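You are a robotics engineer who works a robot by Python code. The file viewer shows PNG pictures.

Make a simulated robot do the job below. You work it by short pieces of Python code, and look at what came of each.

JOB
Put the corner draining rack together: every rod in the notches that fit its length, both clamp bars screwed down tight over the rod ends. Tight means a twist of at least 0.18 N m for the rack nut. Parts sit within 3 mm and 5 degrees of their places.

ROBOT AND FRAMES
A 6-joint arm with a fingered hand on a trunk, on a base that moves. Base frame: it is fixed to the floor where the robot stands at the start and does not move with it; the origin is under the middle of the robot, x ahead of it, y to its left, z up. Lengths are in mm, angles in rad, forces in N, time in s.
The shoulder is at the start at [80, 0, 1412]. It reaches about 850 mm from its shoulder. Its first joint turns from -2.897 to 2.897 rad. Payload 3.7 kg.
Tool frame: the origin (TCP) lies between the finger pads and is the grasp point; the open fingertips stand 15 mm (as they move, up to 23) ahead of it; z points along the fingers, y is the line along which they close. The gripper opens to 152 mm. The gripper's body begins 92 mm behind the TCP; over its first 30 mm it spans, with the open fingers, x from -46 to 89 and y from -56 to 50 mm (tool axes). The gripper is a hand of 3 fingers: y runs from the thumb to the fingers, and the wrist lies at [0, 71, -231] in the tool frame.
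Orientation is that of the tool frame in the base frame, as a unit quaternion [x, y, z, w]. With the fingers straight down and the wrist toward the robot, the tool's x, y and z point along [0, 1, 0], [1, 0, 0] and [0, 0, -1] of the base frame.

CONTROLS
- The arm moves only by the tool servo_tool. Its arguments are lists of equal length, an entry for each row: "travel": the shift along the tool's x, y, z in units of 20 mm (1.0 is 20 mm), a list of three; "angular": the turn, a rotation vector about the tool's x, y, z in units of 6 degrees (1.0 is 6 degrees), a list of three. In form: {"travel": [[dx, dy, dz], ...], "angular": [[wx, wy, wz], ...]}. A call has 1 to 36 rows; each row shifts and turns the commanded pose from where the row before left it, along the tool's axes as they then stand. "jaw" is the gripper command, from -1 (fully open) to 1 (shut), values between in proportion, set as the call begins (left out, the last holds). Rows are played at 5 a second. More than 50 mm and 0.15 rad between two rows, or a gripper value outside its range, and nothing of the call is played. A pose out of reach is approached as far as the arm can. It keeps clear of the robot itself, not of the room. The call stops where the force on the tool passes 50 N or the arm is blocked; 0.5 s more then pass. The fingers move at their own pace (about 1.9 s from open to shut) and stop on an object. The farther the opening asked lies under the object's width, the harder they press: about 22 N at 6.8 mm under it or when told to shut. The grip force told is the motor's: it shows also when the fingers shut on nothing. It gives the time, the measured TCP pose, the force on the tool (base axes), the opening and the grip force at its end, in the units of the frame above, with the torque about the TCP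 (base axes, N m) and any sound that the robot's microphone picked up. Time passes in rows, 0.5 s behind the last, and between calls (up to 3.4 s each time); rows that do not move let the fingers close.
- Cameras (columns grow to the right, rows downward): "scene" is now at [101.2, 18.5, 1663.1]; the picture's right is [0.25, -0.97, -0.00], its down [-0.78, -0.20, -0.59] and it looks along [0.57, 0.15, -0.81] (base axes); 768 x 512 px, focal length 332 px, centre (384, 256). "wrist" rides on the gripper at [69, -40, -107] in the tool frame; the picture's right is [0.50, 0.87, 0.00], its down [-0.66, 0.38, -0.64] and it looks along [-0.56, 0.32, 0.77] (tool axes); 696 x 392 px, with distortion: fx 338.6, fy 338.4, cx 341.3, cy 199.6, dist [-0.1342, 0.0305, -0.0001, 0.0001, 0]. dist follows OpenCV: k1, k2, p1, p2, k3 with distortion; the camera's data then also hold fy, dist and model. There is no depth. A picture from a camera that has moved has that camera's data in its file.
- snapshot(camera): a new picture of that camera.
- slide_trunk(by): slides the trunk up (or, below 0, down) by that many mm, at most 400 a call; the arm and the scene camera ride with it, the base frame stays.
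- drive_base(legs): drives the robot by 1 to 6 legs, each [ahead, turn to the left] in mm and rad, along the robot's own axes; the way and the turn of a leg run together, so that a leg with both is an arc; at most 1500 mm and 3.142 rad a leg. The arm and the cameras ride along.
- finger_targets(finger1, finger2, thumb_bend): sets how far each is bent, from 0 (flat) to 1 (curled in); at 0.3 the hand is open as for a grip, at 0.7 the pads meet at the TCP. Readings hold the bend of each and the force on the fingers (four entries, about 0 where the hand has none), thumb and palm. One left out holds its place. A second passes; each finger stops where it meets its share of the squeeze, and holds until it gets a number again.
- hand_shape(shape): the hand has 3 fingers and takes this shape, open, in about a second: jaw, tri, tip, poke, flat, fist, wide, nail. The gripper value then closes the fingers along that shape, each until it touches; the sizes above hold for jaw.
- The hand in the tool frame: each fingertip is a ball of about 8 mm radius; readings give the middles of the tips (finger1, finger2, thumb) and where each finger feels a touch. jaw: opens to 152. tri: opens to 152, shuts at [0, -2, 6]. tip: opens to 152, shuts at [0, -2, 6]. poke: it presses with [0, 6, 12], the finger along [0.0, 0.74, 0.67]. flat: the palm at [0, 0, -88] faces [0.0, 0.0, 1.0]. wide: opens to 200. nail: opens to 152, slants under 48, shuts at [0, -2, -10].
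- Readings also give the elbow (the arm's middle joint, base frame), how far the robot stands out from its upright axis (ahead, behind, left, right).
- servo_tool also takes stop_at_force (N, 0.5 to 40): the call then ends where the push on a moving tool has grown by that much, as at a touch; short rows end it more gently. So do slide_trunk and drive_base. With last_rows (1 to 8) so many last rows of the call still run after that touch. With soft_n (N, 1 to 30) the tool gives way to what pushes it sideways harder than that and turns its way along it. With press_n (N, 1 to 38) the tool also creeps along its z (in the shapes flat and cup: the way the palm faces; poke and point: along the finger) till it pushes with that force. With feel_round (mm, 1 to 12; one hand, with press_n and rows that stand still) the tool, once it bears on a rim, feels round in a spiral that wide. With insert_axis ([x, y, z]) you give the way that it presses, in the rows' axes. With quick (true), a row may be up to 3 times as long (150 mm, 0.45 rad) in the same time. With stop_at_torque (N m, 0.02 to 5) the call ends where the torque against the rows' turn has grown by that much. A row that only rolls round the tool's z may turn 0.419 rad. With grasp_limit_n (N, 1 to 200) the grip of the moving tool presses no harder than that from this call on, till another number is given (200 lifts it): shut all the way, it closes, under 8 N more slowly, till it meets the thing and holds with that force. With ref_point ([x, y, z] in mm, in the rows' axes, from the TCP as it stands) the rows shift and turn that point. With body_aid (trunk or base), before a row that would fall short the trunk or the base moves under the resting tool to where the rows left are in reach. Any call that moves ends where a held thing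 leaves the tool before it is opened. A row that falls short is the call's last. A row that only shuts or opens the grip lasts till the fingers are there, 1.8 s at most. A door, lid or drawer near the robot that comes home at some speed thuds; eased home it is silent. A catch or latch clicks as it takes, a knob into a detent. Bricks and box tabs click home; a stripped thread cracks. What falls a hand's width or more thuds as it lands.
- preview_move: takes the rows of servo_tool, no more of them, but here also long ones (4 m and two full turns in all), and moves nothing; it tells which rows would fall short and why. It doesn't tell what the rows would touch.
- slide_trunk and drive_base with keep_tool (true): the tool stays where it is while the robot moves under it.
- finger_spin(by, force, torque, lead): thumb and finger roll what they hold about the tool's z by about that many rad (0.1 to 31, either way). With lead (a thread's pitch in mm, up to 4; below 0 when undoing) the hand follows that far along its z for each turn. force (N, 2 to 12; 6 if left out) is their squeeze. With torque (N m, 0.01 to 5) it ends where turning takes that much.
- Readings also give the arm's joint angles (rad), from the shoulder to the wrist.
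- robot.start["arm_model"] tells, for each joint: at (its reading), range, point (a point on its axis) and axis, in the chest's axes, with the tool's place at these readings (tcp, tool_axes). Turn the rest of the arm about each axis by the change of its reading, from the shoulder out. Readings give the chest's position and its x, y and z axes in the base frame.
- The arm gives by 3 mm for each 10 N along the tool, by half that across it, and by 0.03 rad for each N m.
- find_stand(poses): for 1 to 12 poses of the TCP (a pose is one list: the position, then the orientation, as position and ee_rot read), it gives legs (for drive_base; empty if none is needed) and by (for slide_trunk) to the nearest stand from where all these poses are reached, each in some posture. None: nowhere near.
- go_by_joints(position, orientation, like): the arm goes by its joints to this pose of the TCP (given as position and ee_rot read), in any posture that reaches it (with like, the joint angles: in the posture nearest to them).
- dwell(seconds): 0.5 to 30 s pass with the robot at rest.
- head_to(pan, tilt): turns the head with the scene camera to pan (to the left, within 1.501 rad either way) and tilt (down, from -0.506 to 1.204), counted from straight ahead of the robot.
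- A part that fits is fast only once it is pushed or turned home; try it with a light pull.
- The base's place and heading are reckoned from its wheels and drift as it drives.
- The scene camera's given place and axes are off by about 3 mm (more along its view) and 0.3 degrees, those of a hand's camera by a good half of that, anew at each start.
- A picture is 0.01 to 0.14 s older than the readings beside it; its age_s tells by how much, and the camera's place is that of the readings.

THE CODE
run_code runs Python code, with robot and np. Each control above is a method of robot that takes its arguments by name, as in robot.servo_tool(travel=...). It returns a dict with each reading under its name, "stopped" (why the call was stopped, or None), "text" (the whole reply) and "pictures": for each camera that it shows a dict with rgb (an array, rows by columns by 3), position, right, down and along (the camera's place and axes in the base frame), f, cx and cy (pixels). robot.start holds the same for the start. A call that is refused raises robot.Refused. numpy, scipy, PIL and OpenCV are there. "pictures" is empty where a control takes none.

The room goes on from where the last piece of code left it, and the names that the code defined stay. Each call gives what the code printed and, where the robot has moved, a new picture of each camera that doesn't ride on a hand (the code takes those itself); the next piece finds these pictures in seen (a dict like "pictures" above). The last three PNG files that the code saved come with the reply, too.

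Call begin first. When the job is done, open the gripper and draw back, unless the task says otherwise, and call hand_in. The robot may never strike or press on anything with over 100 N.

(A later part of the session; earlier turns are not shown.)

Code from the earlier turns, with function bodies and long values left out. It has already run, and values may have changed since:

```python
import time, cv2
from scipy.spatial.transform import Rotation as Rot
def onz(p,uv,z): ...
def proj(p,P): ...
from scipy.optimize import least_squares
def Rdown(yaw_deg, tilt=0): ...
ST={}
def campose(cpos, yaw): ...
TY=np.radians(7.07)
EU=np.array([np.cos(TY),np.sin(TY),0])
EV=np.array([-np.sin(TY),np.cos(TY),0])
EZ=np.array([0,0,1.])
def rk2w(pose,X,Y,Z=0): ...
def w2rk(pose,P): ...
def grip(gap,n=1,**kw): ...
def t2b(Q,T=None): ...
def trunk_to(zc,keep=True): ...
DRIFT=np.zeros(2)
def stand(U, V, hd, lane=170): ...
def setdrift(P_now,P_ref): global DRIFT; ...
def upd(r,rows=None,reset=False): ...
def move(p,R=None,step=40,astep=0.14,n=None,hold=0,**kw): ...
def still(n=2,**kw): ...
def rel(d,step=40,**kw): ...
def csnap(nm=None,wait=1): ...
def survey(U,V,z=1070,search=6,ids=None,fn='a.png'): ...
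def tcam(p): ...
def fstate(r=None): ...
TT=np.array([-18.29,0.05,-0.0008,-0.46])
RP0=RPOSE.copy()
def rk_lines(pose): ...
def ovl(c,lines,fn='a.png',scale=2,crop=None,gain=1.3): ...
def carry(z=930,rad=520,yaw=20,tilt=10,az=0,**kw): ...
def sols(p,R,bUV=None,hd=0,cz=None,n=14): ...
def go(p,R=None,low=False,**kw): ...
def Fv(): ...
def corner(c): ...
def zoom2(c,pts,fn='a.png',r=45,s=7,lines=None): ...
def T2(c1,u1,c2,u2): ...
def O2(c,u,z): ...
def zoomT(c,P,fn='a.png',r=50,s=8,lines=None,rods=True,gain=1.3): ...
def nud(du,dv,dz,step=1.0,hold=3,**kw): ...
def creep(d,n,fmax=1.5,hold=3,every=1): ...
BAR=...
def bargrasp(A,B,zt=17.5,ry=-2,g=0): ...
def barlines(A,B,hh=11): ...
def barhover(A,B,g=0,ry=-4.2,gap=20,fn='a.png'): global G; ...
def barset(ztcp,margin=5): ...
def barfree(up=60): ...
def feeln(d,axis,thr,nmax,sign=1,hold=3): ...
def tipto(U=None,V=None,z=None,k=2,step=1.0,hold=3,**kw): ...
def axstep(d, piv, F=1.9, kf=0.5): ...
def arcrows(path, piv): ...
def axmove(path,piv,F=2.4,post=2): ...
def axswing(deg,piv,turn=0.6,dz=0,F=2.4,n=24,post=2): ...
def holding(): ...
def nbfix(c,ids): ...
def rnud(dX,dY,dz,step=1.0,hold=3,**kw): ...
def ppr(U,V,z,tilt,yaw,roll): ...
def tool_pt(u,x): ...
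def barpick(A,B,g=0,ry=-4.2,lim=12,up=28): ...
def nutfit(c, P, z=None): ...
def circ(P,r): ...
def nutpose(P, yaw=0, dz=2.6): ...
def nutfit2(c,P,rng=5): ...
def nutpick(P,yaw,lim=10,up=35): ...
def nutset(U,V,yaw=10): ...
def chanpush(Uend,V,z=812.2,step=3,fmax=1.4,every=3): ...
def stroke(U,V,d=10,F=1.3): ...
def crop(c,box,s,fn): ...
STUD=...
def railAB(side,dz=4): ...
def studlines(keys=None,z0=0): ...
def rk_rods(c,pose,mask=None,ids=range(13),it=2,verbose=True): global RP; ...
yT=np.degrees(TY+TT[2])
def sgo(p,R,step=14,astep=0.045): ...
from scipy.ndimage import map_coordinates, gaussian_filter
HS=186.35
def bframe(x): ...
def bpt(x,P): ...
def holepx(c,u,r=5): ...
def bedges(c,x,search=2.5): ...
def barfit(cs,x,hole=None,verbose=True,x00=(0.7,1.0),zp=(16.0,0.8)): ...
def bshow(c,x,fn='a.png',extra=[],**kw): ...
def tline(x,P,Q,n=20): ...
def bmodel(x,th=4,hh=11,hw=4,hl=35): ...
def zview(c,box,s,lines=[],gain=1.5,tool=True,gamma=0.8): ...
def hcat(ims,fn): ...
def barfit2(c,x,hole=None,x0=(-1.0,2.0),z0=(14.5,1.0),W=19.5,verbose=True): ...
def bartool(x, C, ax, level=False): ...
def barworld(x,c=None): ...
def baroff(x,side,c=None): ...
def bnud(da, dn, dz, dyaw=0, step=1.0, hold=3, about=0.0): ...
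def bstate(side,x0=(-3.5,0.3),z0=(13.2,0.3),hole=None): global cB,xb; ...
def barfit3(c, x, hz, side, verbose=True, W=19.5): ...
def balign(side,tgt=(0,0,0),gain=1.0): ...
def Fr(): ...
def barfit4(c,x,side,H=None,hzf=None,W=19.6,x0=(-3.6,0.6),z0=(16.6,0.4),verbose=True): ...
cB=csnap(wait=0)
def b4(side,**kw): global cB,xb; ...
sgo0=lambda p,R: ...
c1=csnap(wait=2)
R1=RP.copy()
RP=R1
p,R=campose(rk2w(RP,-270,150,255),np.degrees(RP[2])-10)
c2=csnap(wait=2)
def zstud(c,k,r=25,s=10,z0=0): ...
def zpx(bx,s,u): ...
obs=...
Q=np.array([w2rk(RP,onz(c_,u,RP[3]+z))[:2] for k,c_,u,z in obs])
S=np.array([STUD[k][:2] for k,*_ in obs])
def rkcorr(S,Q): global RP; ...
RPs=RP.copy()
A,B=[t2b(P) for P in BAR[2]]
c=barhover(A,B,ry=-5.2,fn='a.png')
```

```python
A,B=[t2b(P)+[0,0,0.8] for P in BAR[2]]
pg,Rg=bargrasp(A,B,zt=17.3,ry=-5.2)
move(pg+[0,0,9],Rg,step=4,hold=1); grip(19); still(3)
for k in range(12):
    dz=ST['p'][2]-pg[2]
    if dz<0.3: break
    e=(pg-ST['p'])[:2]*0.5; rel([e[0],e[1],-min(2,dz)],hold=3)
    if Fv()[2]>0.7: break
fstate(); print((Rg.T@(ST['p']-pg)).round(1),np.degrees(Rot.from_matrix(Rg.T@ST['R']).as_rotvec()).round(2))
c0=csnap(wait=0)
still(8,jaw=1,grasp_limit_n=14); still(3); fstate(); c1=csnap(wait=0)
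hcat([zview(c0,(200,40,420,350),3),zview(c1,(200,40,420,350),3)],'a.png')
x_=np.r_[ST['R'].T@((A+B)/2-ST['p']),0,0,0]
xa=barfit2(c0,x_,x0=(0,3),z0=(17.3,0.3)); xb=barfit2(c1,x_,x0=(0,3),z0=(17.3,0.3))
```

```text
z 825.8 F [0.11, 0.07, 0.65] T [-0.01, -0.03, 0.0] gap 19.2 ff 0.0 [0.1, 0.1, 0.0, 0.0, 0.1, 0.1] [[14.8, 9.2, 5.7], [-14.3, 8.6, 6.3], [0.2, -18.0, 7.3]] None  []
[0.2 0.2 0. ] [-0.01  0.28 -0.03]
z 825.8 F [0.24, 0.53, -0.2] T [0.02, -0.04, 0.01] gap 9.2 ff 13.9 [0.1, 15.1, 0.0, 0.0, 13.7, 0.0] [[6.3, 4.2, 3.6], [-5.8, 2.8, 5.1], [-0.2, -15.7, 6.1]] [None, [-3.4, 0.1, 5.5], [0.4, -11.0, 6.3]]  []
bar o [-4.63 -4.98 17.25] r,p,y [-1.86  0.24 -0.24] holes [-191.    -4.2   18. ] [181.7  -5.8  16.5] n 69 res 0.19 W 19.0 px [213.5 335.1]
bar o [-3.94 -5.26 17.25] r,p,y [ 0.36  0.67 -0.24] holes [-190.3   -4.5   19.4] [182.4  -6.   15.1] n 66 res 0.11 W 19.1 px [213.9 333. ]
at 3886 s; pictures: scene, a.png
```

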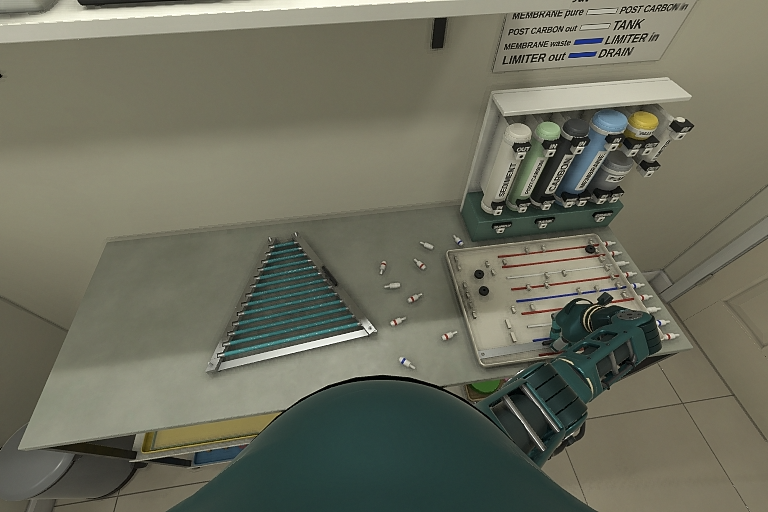

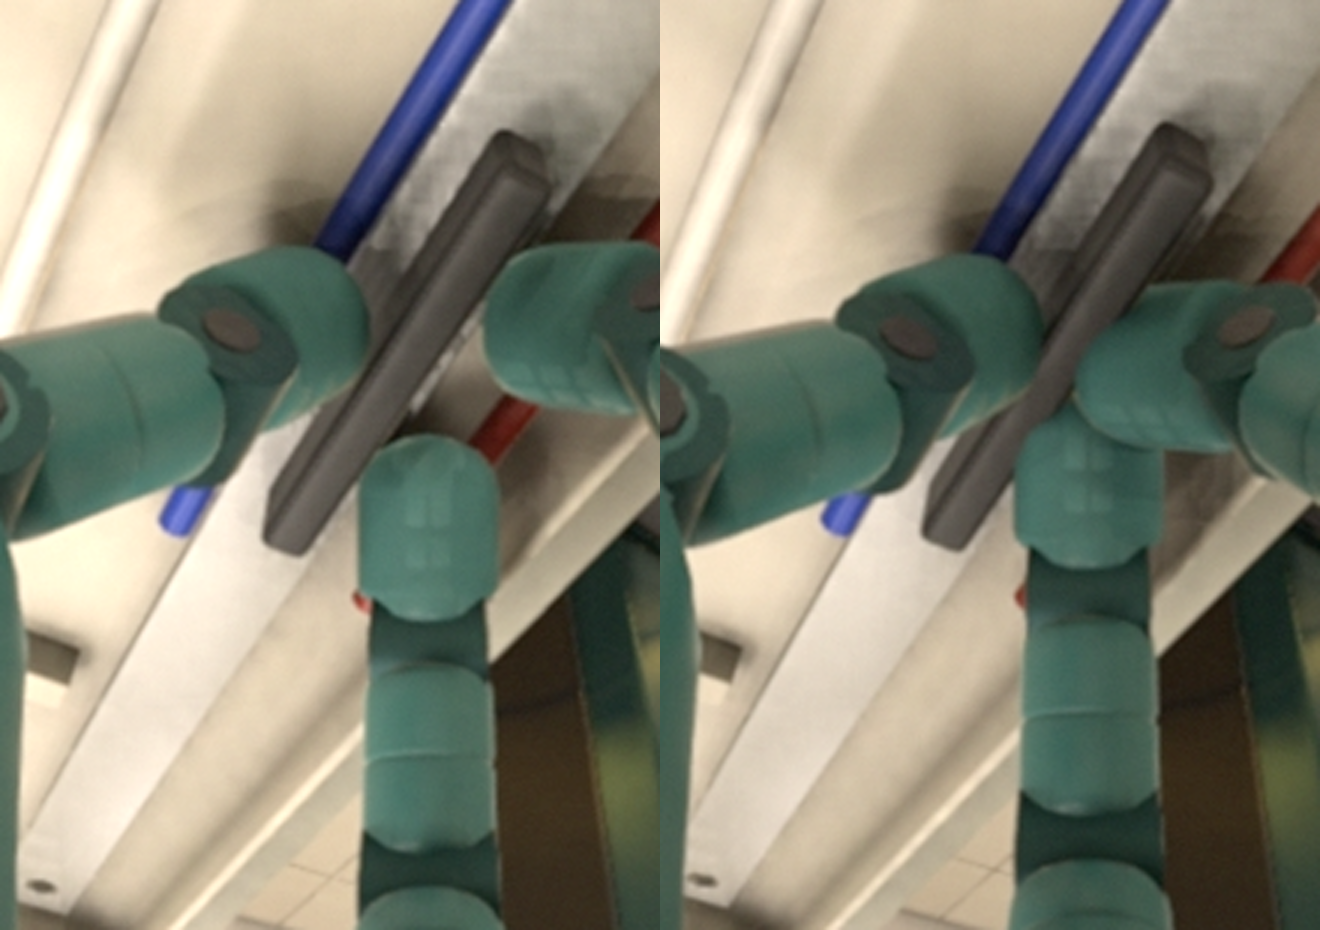

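```python
still(4,grasp_limit_n=2); grip(18); still(3); fstate()
rel(-ST['R'][:,1]*1.6+[0,0,0.5],hold=3)
c0=csnap(wait=0); xa=barfit2(c0,xb,x0=(0,3),z0=(16,0.3))
still(8,jaw=1,grasp_limit_n=14); still(3); fstate(); c1=csnap(wait=0); xb=barfit2(c1,xb,x0=(0,3),z0=(16,0.3))
```

```text
z 826.4 F [0.8, 0.09, -0.21] T [0.0, 0.02, 0.04] gap 17.0 ff 0.1 [0.1, 0.0, 0.1, 0.0, 0.7, 0.0] [[14.4, 8.2, 6.6], [-14.9, 8.5, 5.7], [-0.4, -17.8, 6.0]] [None, None, [-0.1, -9.7, 6.9]]  []
bar o [-2.95 -3.56 15.96] r,p,y [-1.37  1.11 -0.35] holes [-189.3   -2.4   19.6] [183.4  -4.7  12.4] n 62 res 0.14 W 18.8 px [216.8 333.1]
z 826.0 F [0.04, 0.13, 0.2] T [0.04, -0.02, 0.02] gap 8.6 ff 13.6 [0.0, 15.4, 0.1, 0.0, 15.2, 0.1] [[6.0, 4.7, 4.2], [-5.6, 2.1, 5.4], [0.0, -16.2, 5.9]] [None, [-3.2, -0.3, 5.0], [-0.5, -10.2, 6.2]]  []
bar o [-0.24 -5.41 16.  ] r,p,y [-1.37  0.82 -0.15] holes [-186.6   -4.9   18.7] [186.1  -5.9  13.3] n 64 res 0.13 W 18.9 px [214.3 331.8]
at 3893 s; pictures: scene
```

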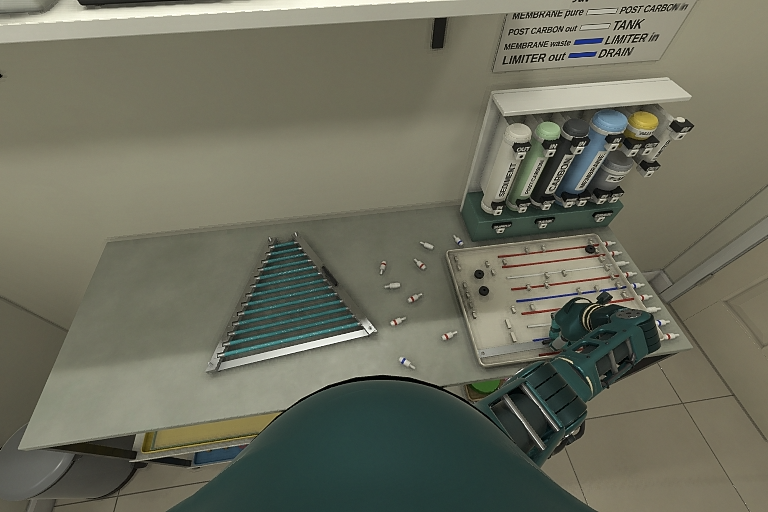

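```python
still(4,grasp_limit_n=2); grip(18); still(3); fstate(); print(ST['r']['bend'])
rel(ST['R'][:,0]*3.5-ST['R'][:,1]*2.5,hold=3); fstate()
still(2,grasp_limit_n=14)
r=upd(robot.finger_targets(thumb_bend=0.72)); still(4); fstate(); print(ST['r']['bend'],ST['r']['shape'])
c1=csnap(wait=0); xb=barfit2(c1,xb*[0,0,1,0,0,0]+[-1,-2,0,0,0,0],x0=(0,3),z0=(16,0.3),hole=(219,333))
zview(c1,(200,40,420,350),3,bmodel(xb,hh=13,hl=34)).save('a.png')
```

```text
z 825.6 F [0.44, 0.06, -0.06] T [-0.01, -0.04, 0.03] gap 17.8 ff 0.1 [0.0, 0.0, 0.0, 0.0, 0.5, 0.0] [[14.4, 8.5, 6.0], [-15.8, 7.6, 5.8], [-0.4, -17.6, 5.4]] [None, None, [-0.5, -10.1, 5.9]]  []
[0.66, 0.65, 0.65]
z 825.7 F [0.11, -0.48, 0.42] T [0.02, 0.01, 0.02] gap 18.3 ff 0.1 [0.0, 0.0, 0.0, 0.0, 0.1, 0.1] [[15.3, 9.0, 6.5], [-15.8, 7.6, 5.8], [-0.2, -17.1, 6.9]] None  []
z 825.8 F [0.85, 0.08, 0.93] T [-0.04, 0.0, -0.03] gap 10.8 ff 7.5 [3.7, 4.0, 0.0, 0.0, 8.0, 0.1] [[16.4, 9.2, 6.5], [-16.4, 9.1, 6.0], [0.2, -11.6, 7.8]] [[16.0, 2.8, 6.9], [-16.2, 3.0, 5.4], [-0.1, -4.7, 6.5]]  []
[0.64, 0.65, 0.69] fingers
bar o [ 0.06 -4.98 16.  ] r,p,y [-0.98  1.49  0.9 ] holes [-186.2   -7.9   20.9] [186.3  -2.1  11.1] n 15 res 0.09 W 20.7 px [211.4 327.9]
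at 3900 s; pictures: scene, a.png
```

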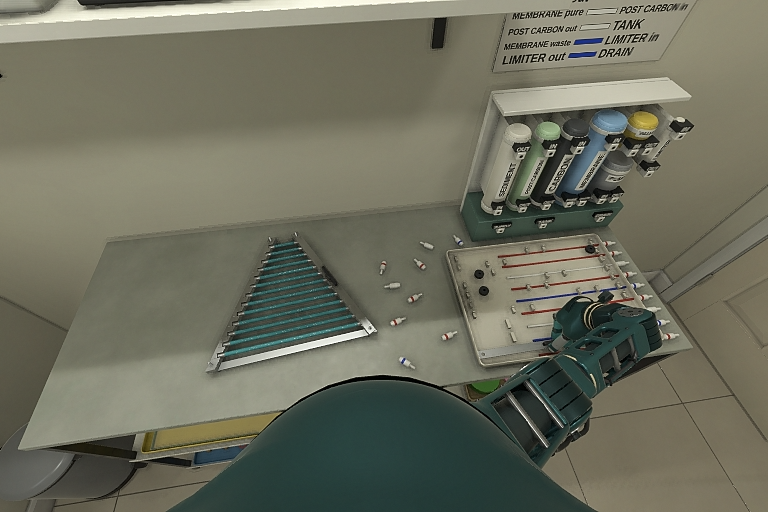

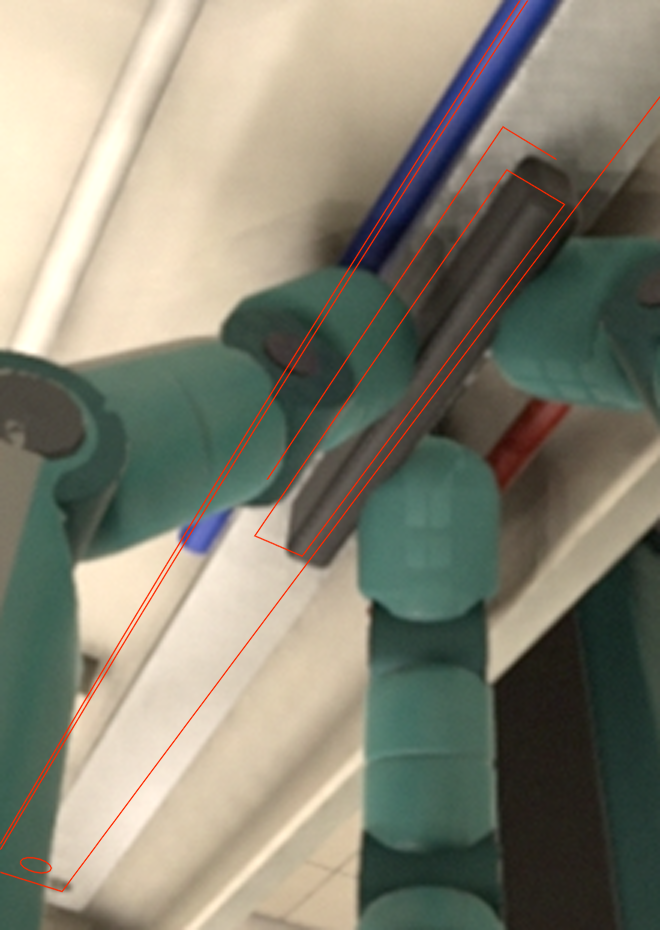

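```python
r=upd(robot.finger_targets(thumb_bend=0.78)); still(4); fstate(); print(ST['r']['bend'])
def holepx(c,u,r=3):
    g=gaussian_filter(c['rgb'].astype(float).mean(2),0.7); g=g-cv2.morphologyEx(g,cv2.MORPH_CLOSE,np.ones((7,3))); j,i=int(round(u[0])),int(round(u[1]))
    w=g[i-r-3:i+r+4,j-r:j+r+1]; a,b=np.unravel_index(np.argmin(w),w.shape); i+=a-r-3; j+=b-r
    w=-g[i-3:i+4,j-6:j+7]; k=np.clip(w-0.3*w.max(),0,None)
    Y,X=np.mgrid[i-3:i+4,j-6:j+7]; return np.array([(k*X).sum(),(k*Y).sum()])/k.sum()
def barfit2(c,x,hole=None,x0=(-1.0,2.0),z0=(14.5,1.0),W=19.5,verbose=True):
    tc=tcam(c); x=np.array(x,float); y0=x[1]
    H=holepx(c,proj(tc,bpt(x,[-HS,0,0])) if hole is None else hole)
    def pri(x): return np.r_[(proj(tc,bpt(x,[-HS,0,0]))-H)/0.15,(x[0]-x0[0])/x0[1],(x[2]-z0[0])/z0[1],x[3]/0.06]
    x=least_squares(lambda x:np.r_[pri(x),(x[1]-y0)/0.5],x,x_scale='jac').x
    for search in (4,2.5,1.5):
        E=bedges(c,x,search); P=np.array([e[:3] for e in E])*[1,W/20,1];U=np.array([e[3] for e in E]);N=np.array([e[4] for e in E])
        sg=np.sign(P[:,1])
        def f(y): return np.r_[((proj(tc,bpt(y[:6],P+np.outer(sg*y[6],[0,1,0])))-U)*N).sum(1)/0.8,pri(y[:6]),y[6]/2]
        s=least_squares(f,np.r_[x,0],loss='soft_l1',x_scale='jac'); x=s.x[:6]
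    if verbose: print('bar o',x[:3].round(2),'r,p,y',np.degrees(x[3:]).round(2),'holes',bpt(x,[-HS,0,0]).round(1),bpt(x,[HS,0,0]).round(1),'n',len(E),'res',round(np.median(np.abs(s.fun[:len(E)]))*0.8,2),'W',round(W+2*s.x[6],1),'px',H.round(1))
    return x
nud(0,-0.5,6,step=1,hold=4); fstate()
if Fv()[2]<-1.6:
    nud(0,-1.5,34,step=3,hold=3); fstate()
c1=csnap(wait=0); xb=barfit2(c1,[-1,-0.3,16,0,0,0],x0=(-1,1),z0=(16,0.3),hole=(220,334))
zview(c1,(200,40,420,350),3,bmodel(xb,hh=13,hl=34)).save('a.png')
```

```text
z 825.8 F [-0.03, -0.33, 0.26] T [-0.01, 0.05, 0.02] gap 10.4 ff 12.0 [6.0, 6.5, 0.1, 0.1, 12.6, 0.0] [[16.4, 9.2, 6.5], [-16.4, 9.1, 6.0], [0.0, -10.5, 5.7]] [[16.4, 3.3, 7.1], [-16.3, 3.4, 5.5], [-0.8, -5.1, 5.9]]  []
[0.64, 0.65, 0.69]
z 831.5 F [-0.18, 0.02, -2.45] T [0.0, -0.02, 0.0] gap 10.3 ff 11.8 [6.2, 6.2, 0.0, 0.1, 12.0, 0.0] [[16.4, 9.2, 6.5], [-16.4, 9.3, 7.1], [0.0, -10.5, 5.7]] [[16.3, 3.2, 7.1], [-16.3, 3.1, 5.6], [-1.0, -5.0, 6.0]]  []
z 865.5 F [0.22, -0.18, -2.83] T [0.03, -0.02, 0.0] gap 10.3 ff 12.0 [6.1, 6.3, 0.0, 0.1, 12.1, 0.0] [[16.4, 9.2, 6.5], [-16.4, 9.3, 7.1], [0.0, -10.5, 5.7]] [[16.3, 2.6, 7.2], [-15.4, 2.6, 5.3], [0.7, -5.4, 6.5]]  []
bar o [-1.29 -0.69 15.95] r,p,y [6.33 0.56 0.16] holes [-187.6   -1.3   17.7] [ 1.85e+02 -1.00e-01  1.42e+01] n 58 res 0.15 W 19.0 px [218.4 334.9]
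at 3907 s; pictures: scene, a.png
```

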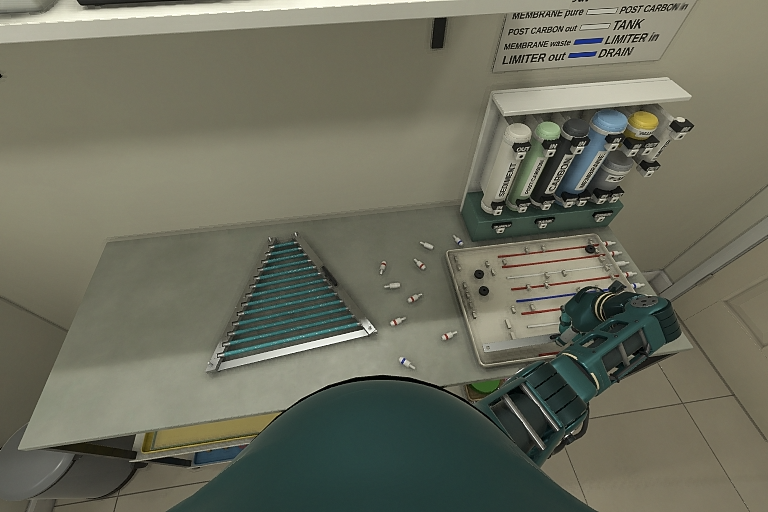

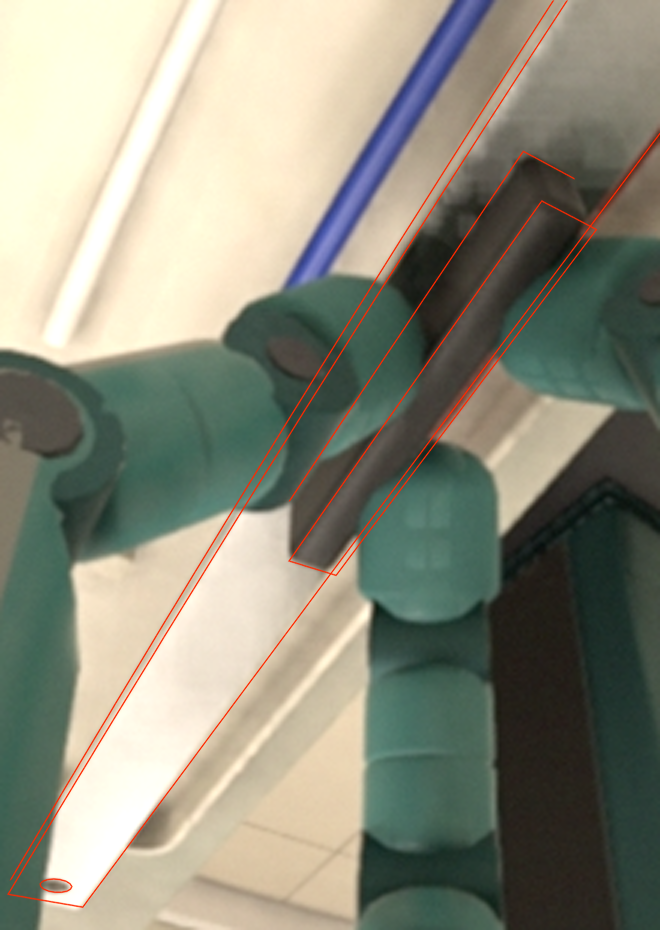

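```python
BAR.pop(2,None); yT=np.degrees(TY+TT[2]); RP=RPs.copy()
rel([0,0,892-ST['p'][2]],step=6)
A,B=railAB('L',dz=22); ax=(B-A)/np.linalg.norm(B-A); nl=np.cross(EZ,ax); M=(A+B)/2
p,R=bartool(xb,M+nl*18+[0,0,16],ax); print(p,[(cz,[sols(p+[0,0,h],R,cz=cz) for h in (-34,0)]) for cz in (1250,1300)])
for (U,V,z,yw) in [(640,150,892,15),(700,400,892,40),(750,580,892,60)]:
    sgo(t2b([U,V,z]),Rdown(yT+yw,0),step=18)
trunk_to(1270)
sgo(p+[0,0,10],R); sgo(p,R,step=5); c=csnap(wait=3); fstate()
BX=dict(x0=(-1.0,0.3),z0=(16.0,0.3)); bstate('L',**BX)
ovl(cB,studlines()+rk_lines(RP),'a.png',gain=1.1)
u=proj(cB,rk2w(RP,*STUD['LN'])); bx=(int(u[0])-40,int(u[1])-40,int(u[0])+40,int(u[1])+40)
hcat([zview(cB,bx,8,tool=False,gain=1.2),zview(cB,bx,8,studlines(),tool=False,gain=1.2)],'b.png'); print(u,bx)
```

```text
[445.97564913 757.89541845 880.81827105] [(1250, [[([-0.62, 0.84, 0.0, 0.97, 0.49, -1.3, 2.36], 0.65)], [([-0.62, 0.87, 0.0, 1.05, 0.48, -1.4, 2.41], 0.6)]]), (1300, [[([-0.62, 0.84, 0.0, 0.78, 0.52, -1.14, 2.26], 0.74)], [([-0.62, 0.84, 0.0, 0.92, 0.49, -1.26, 2.33], 0.67)]])]
trunk None [-92.7, 385.5, 1272.4] [409.2, 628.4, 891.3]
z 881.7 F [0.01, -0.12, -2.49] T [0.03, 0.02, 0.0] gap 10.9 ff 12.1 [6.1, 6.1, 0.1, 0.0, 12.1, 0.1] [[17.2, 9.3, 6.8], [-17.4, 10.0, 6.6], [0.0, -10.5, 5.7]] [[17.3, 3.5, 6.9], [-16.7, 3.5, 5.4], [0.4, -4.0, 5.9]]  []
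bar o [-1.05 -1.25 15.89] r,p,y [ 1.48  0.92 -0.08] holes [-187.4   -1.    18.9] [185.3  -1.5  12.9] n 55 res 0.28 W 19.3 px [219.  333.4]
   off [array([ 0.3, 18.6, 30.6]), array([ 0.2, 18.7, 36.5])] F [0.01, -0.12, -2.49] T [0.03, 0.02, 0.0] z 880.4
[245.6380412  321.15482502] (205, 281, 285, 361)
at 3924 s; pictures: scene, a.png, b.png
```

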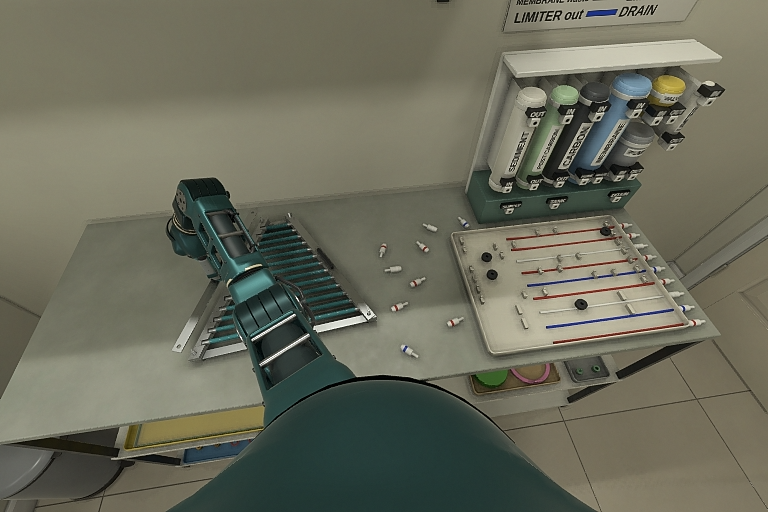

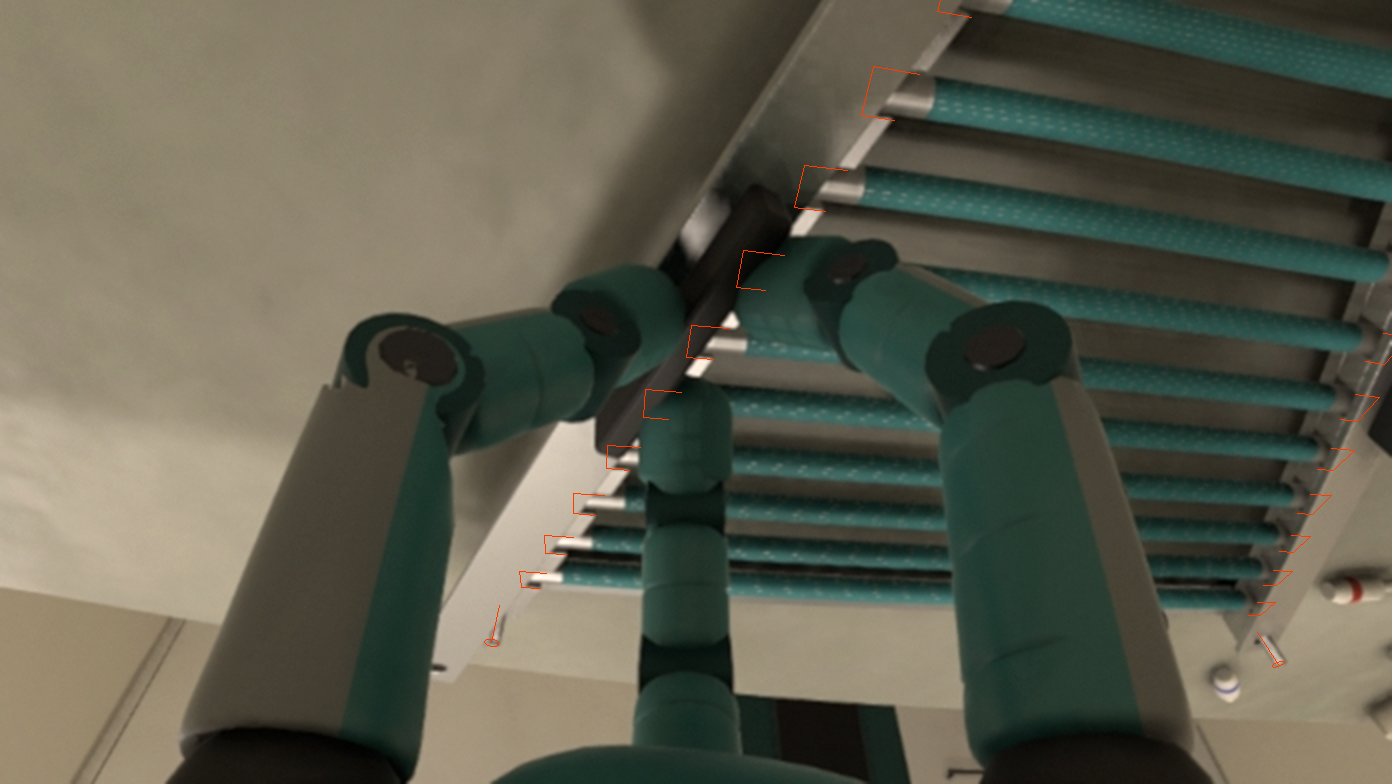

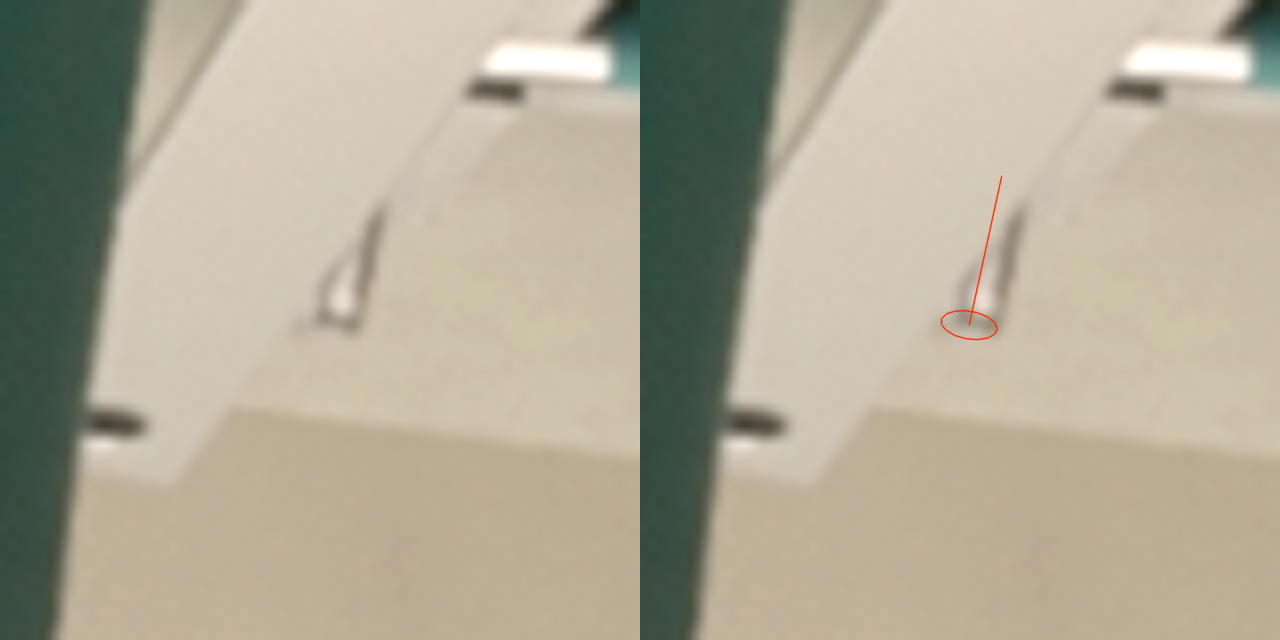

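```python
def Tr():
    T=np.array(ST['r']['ft_torque']); return np.array([T@ax,T@nl,T[2]]).round(2)
def bal(side,tgt,dz=0,step=2):
    o=baroff(xb,side); da=tgt[0]-(o[0][0]+o[1][0])/2; e0,e1=tgt[1]-o[0][1],tgt[2]-o[1][1]
    bnud(da,(e0+e1)/2,dz,np.degrees((e1-e0)/372.7),step=step,hold=4)
TG=(-1.0,-1.0,-0.5)
bal('L',TG,0,step=4); bstate('L',**BX)
bal('L',TG,22-baroff(xb,'L')[0][2]); bstate('L',**BX)
bal('L',TG,-1.5); bstate('L',**BX)
for k in range(5):
    bnud(0,0,-1.2); print(baroff(xb,'L'),Fr(),Tr())
    if abs(Tr()[1])>0.1: break
cB=csnap(wait=0); hcat([zview(cB,(195,275,275,355),8,[],gain=1.1),zview(cB,(195,275,275,355),8,bmodel(xb),gain=1.1)],'b.png')
```

```text
bar o [-1.09 -1.11 15.77] r,p,y [ 9.33  1.   -0.06] holes [-187.4   -1.2   19. ] [185.2  -1.   12.5] n 62 res 0.38 W 19.9 px [219.  333.4]
   off [array([-1.2, -0.9, 30.7]), array([-1.3, -1.4, 36.8])] F [-0.15, -0.15, -2.28] T [0.04, 0.01, 0.01] z 880.5
bar o [-1.07 -1.11 15.85] r,p,y [ 9.22  0.96 -0.06] holes [-187.4   -1.2   19. ] [185.3  -1.   12.7] n 61 res 0.28 W 20.1 px [219.  333.4]
   off [array([-0.9, -1.2, 22. ]), array([-1. , -0.1, 27.5])] F [-0.14, 0.23, -2.51] T [0.0, -0.01, 0.02] z 871.6
bar o [-1.06 -1.14 15.86] r,p,y [ 8.55  0.96 -0.05] holes [-187.4   -1.2   19. ] [185.3  -1.1  12.7] n 60 res 0.28 W 20.0 px [219.  333.4]
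   off [array([-0.7, -1.1, 20.5]), array([-0.8,  0. , 26. ])] F [-0.05, 0.17, -2.43] T [0.01, 0.01, 0.0] z 870.1
[array([-0.9, -1.2, 19.4]), array([-1. , -0.1, 24.8])] [-0.07 -0.2  -2.45] [0.02 0.   0.01]
[array([-0.7, -1.7, 18. ]), array([-0.8, -0.5, 23.4])] [-0.   -0.14 -2.22] [-0.01 -0.    0.01]
[array([-0.4, -1.7, 16.6]), array([-0.4, -0.5, 22.1])] [ 0.01 -0.26 -2.37] [0.01 0.02 0.  ]
[array([-0.1, -2.1, 15.7]), array([-0.1, -0.9, 21.1])] [ 0.05  0.22 -2.31] [-0.01 -0.    0.01]
[array([ 0.1, -2. , 14.4]), array([ 0.1, -0.9, 19.9])] [ 0.21 -0.15 -2.43] [-0.01  0.02 -0.02]
at 3935 s; pictures: scene, b.png
```

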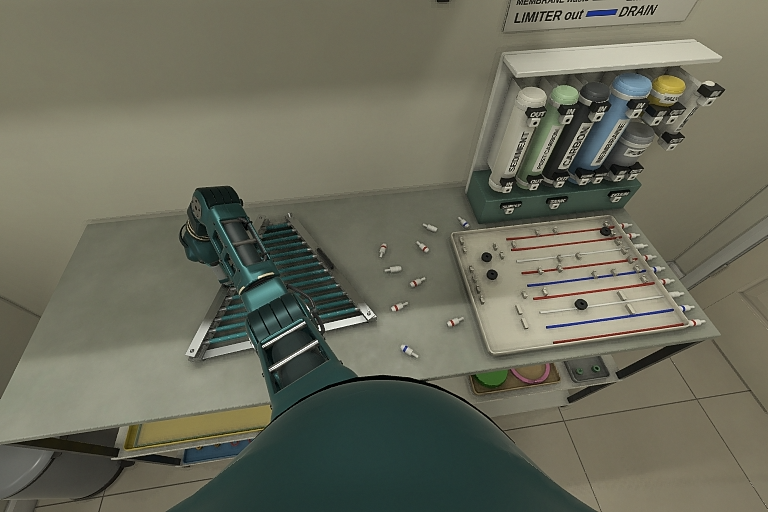

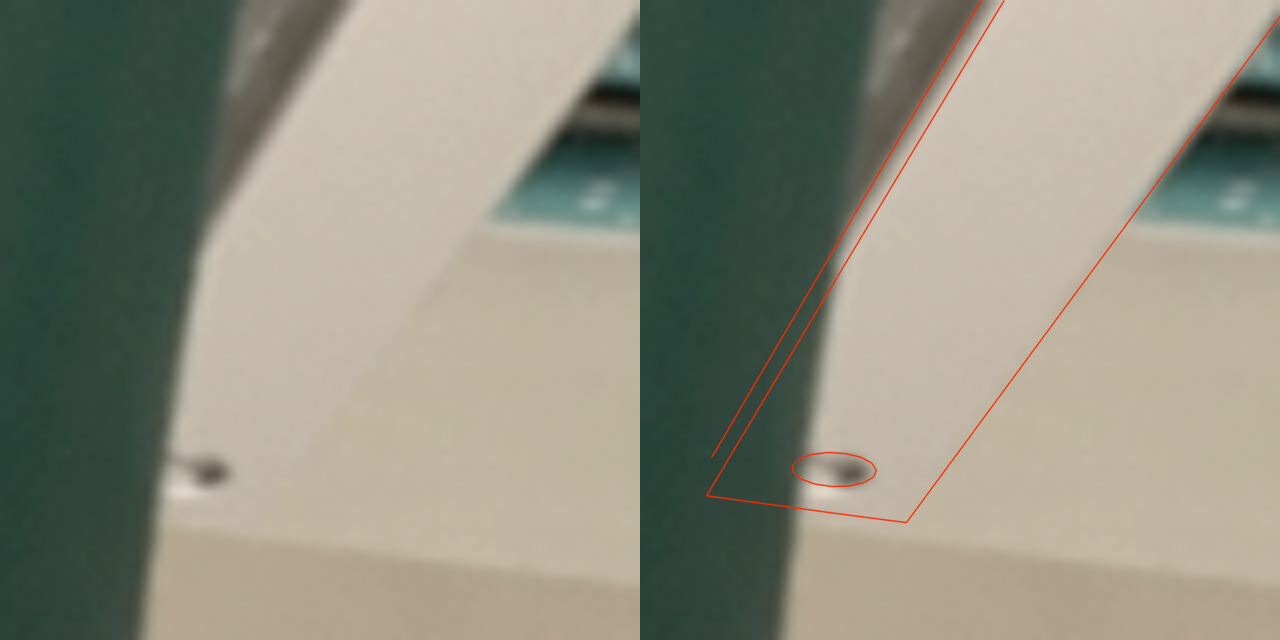

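```python
TG=(-0.4,-1.0,-0.4)
bal('L',TG,0); print(baroff(xb,'L'),Fr(),Tr())
for k in range(8):
    bal('L',TG,-1.3); print(baroff(xb,'L'),Fr(),Tr())
    if abs(Tr()[1])>0.09 or Fr()[2]>-1.5: break
cB=csnap(wait=0); hcat([zview(cB,(195,275,275,355),8,[],gain=1.1),zview(cB,(195,275,275,355),8,bmodel(xb),gain=1.1)],'b.png')
```

```text
[array([-0.3, -0.7, 14.4]), array([-0.4, -0.4, 19.7])] [ 1.36  0.13 -2.19] [ 0.01 -0.01  0.04]
[array([-0.3, -0.3, 12.8]), array([-0.3, -0.6, 18.3])] [ 1.11 -0.04 -2.15] [-0.04  0.    0.05]
[array([-0.4, -1.1, 11.6]), array([-0.4, -0.8, 17.1])] [ 0.34 -0.1  -2.55] [0.01 0.01 0.05]
[array([-0.5, -0.8, 10.5]), array([-0.6, -0.2, 16. ])] [ 0.7   0.34 -2.35] [ 0.01 -0.03  0.01]
[array([-0.2, -0.3,  9.7]), array([-0.2, -0.7, 15.1])] [ 0.17 -0.11 -2.54] [-0.03 -0.03  0.04]
[array([-0.4, -1.2,  8. ]), array([-0.5,  0.1, 13.5])] [ 1.02  0.15 -2.2 ] [-0.02 -0.02  0.01]
[array([-0.4, -1.1,  6.6]), array([-0.5, -0.6, 12.1])] [ 1.    0.11 -2.34] [-0.   -0.03  0.  ]
[array([-0.1, -0.9,  5.2]), array([-0.2, -0.3, 10.6])] [ 0.64 -0.02 -2.35] [-0.02 -0.05 -0.03]
[array([-0.5, -1.1,  4.1]), array([-0.6,  0.3, 10. ])] [ 1.78 -0.07 -1.3 ] [ 0.01 -0.05  0.01]
at 3944 s; pictures: scene, b.png
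```

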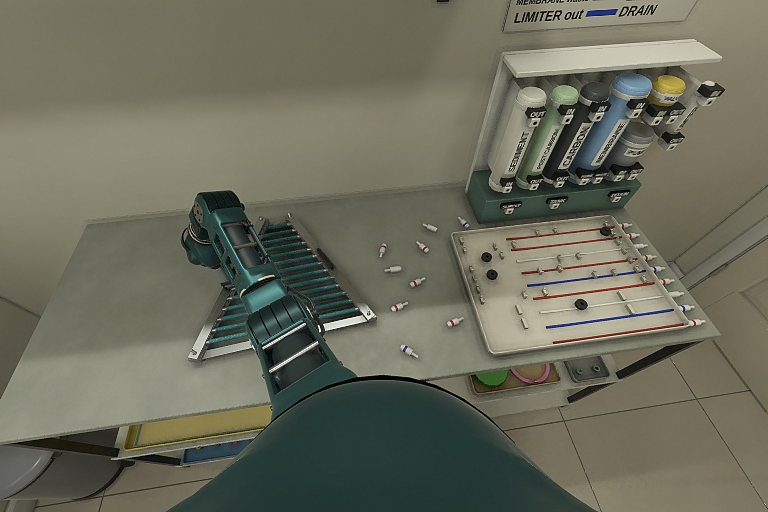

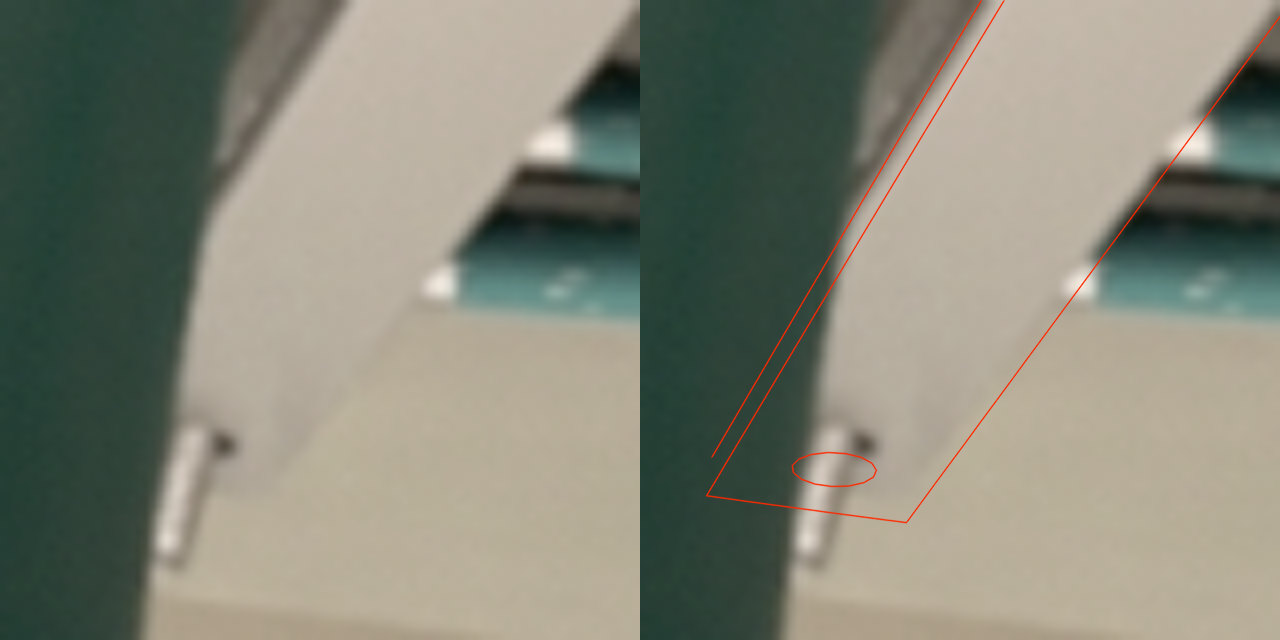

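```python
bnud(0.9,0,0); print(baroff(xb,'L'),Fr(),Tr())
for d in (1,1,1,-1,-1,-1,-1,-1,-1):
    bnud(0,0,0,np.degrees(d/372.7),about=-HS); print(d,baroff(xb,'L'),Fr(),Tr())
    if abs(Tr()[2])>0.15 or Fr()[2]<-2.2: break
cB=csnap(wait=0); hcat([zview(cB,(195,275,275,355),8,[],gain=1.1),zview(cB,(310,0,470,160),4,bmodel(xb,hh=13,hl=34),gain=1.3)],'b.png')
```

```text
[array([ 0.1, -1.2,  4.3]), array([ 0. ,  0.9, 10.4])] [ 0.71  0.16 -1.97] [ 0.01 -0.04  0.  ]
1 [array([-0.1, -1.2,  4.5]), array([-0.2,  1.6, 10.3])] [ 0.33  0.   -2.71] [ 0.03  0.02 -0.03]
at 3946 s; pictures: scene, b.png
```

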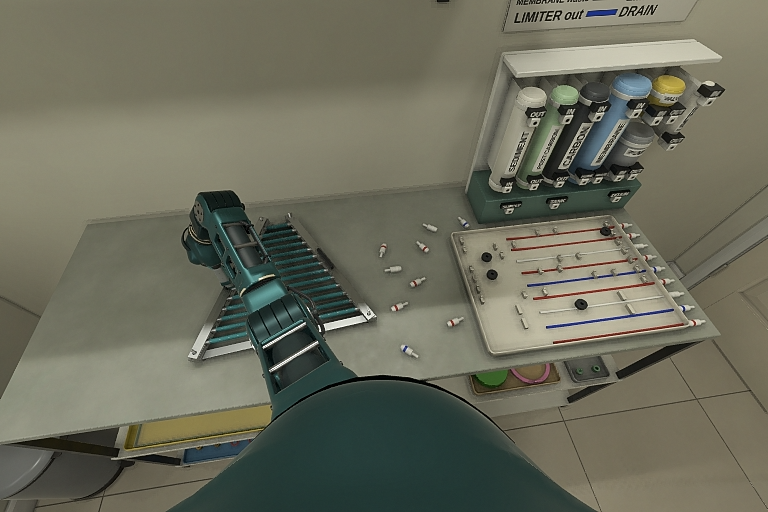

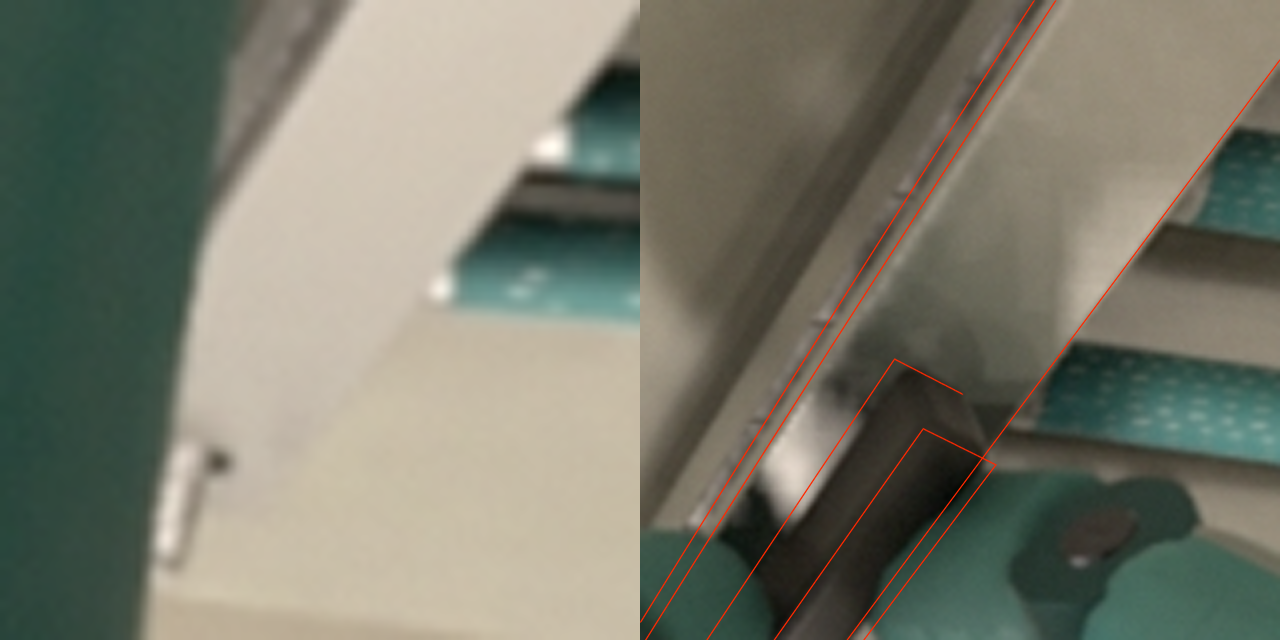

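```python
TG=(0.2,-1.1,1.2)
for k in range(10):
    bal('L',TG,-1.2); print(baroff(xb,'L'),Fr(),Tr())
    if Fr()[2]>-0.6: break
```

```text
[array([ 0.4, -1. ,  2.7]), array([0.3, 1.3, 8.5])] [ 0.13 -0.06 -2.44] [ 0.01 -0.02  0.01]
[array([ 0.5, -1.6,  1.7]), array([0.5, 0.8, 7.4])] [-0.    0.75 -2.31] [ 0.01  0.02 -0.02]
[array([ 0.2, -1.3,  0.4]), array([0.2, 0.9, 6.2])] [-0.17  0.33 -1.48] [-0.02 -0.01  0.03]
[array([ 0.2, -1.3, -0.5]), array([0.2, 1.1, 5.3])] [ 0.13 -0.11 -0.41] [ 0.02  0.02 -0.05]
at 3951 s; pictures: scene
```

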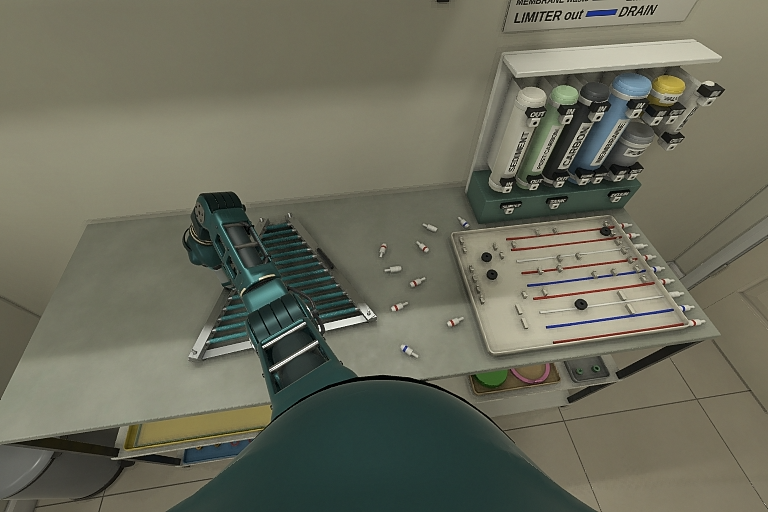

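```python
r=upd(robot.finger_targets(thumb_bend=0.62)); fstate()
r=upd(robot.finger_targets(finger1=0.6,finger2=0.6)); fstate()
nud(0,0,15,step=3,hold=0); nud(0,0,50,step=15,hold=0,grasp_limit_n=200)
upd(robot.hand_shape(shape='wide')); still(1,jaw=-1)
p=rk2w(RP,-150,40,70); R=Rdown(np.degrees(RP[2])+45,5); print(sols(p,R)); go(p,R); ca=csnap(wait=2); ovl(ca,[],'a.png',gain=1.2)
p,R=campose(rk2w(RP,-60,30,265),np.degrees(RP[2])-10); go(p,R); cb=csnap(wait=2); ovl(cb,studlines(z0=4),'b.png',gain=1.2)
```

```text
z 850.7 F [-0.28, -0.74, -0.28] T [0.01, 0.02, -0.02] gap 19.1 ff 0.1 [0.3, 0.3, 0.0, 0.1, 0.1, 0.1] [[14.5, 8.7, 5.9], [-14.4, 7.9, 5.8], [0.6, -23.2, 4.9]] [[14.3, -0.2, 5.1], [-13.5, -0.3, 5.4], None]  []
z 850.8 F [0.11, -0.24, 0.01] T [0.05, 0.02, 0.0] gap 28.8 ff 0.0 [0.1, 0.1, 0.0, 0.0, 0.0, 0.0] [[23.3, 13.2, 6.1], [-24.3, 14.3, 5.5], [0.1, -23.3, 6.0]] None  []
[([-0.48, 0.63, 0.0, 1.48, 0.38, -1.41, 2.67], 0.33)]
at 3960 s; pictures: scene, a.png, b.png
```

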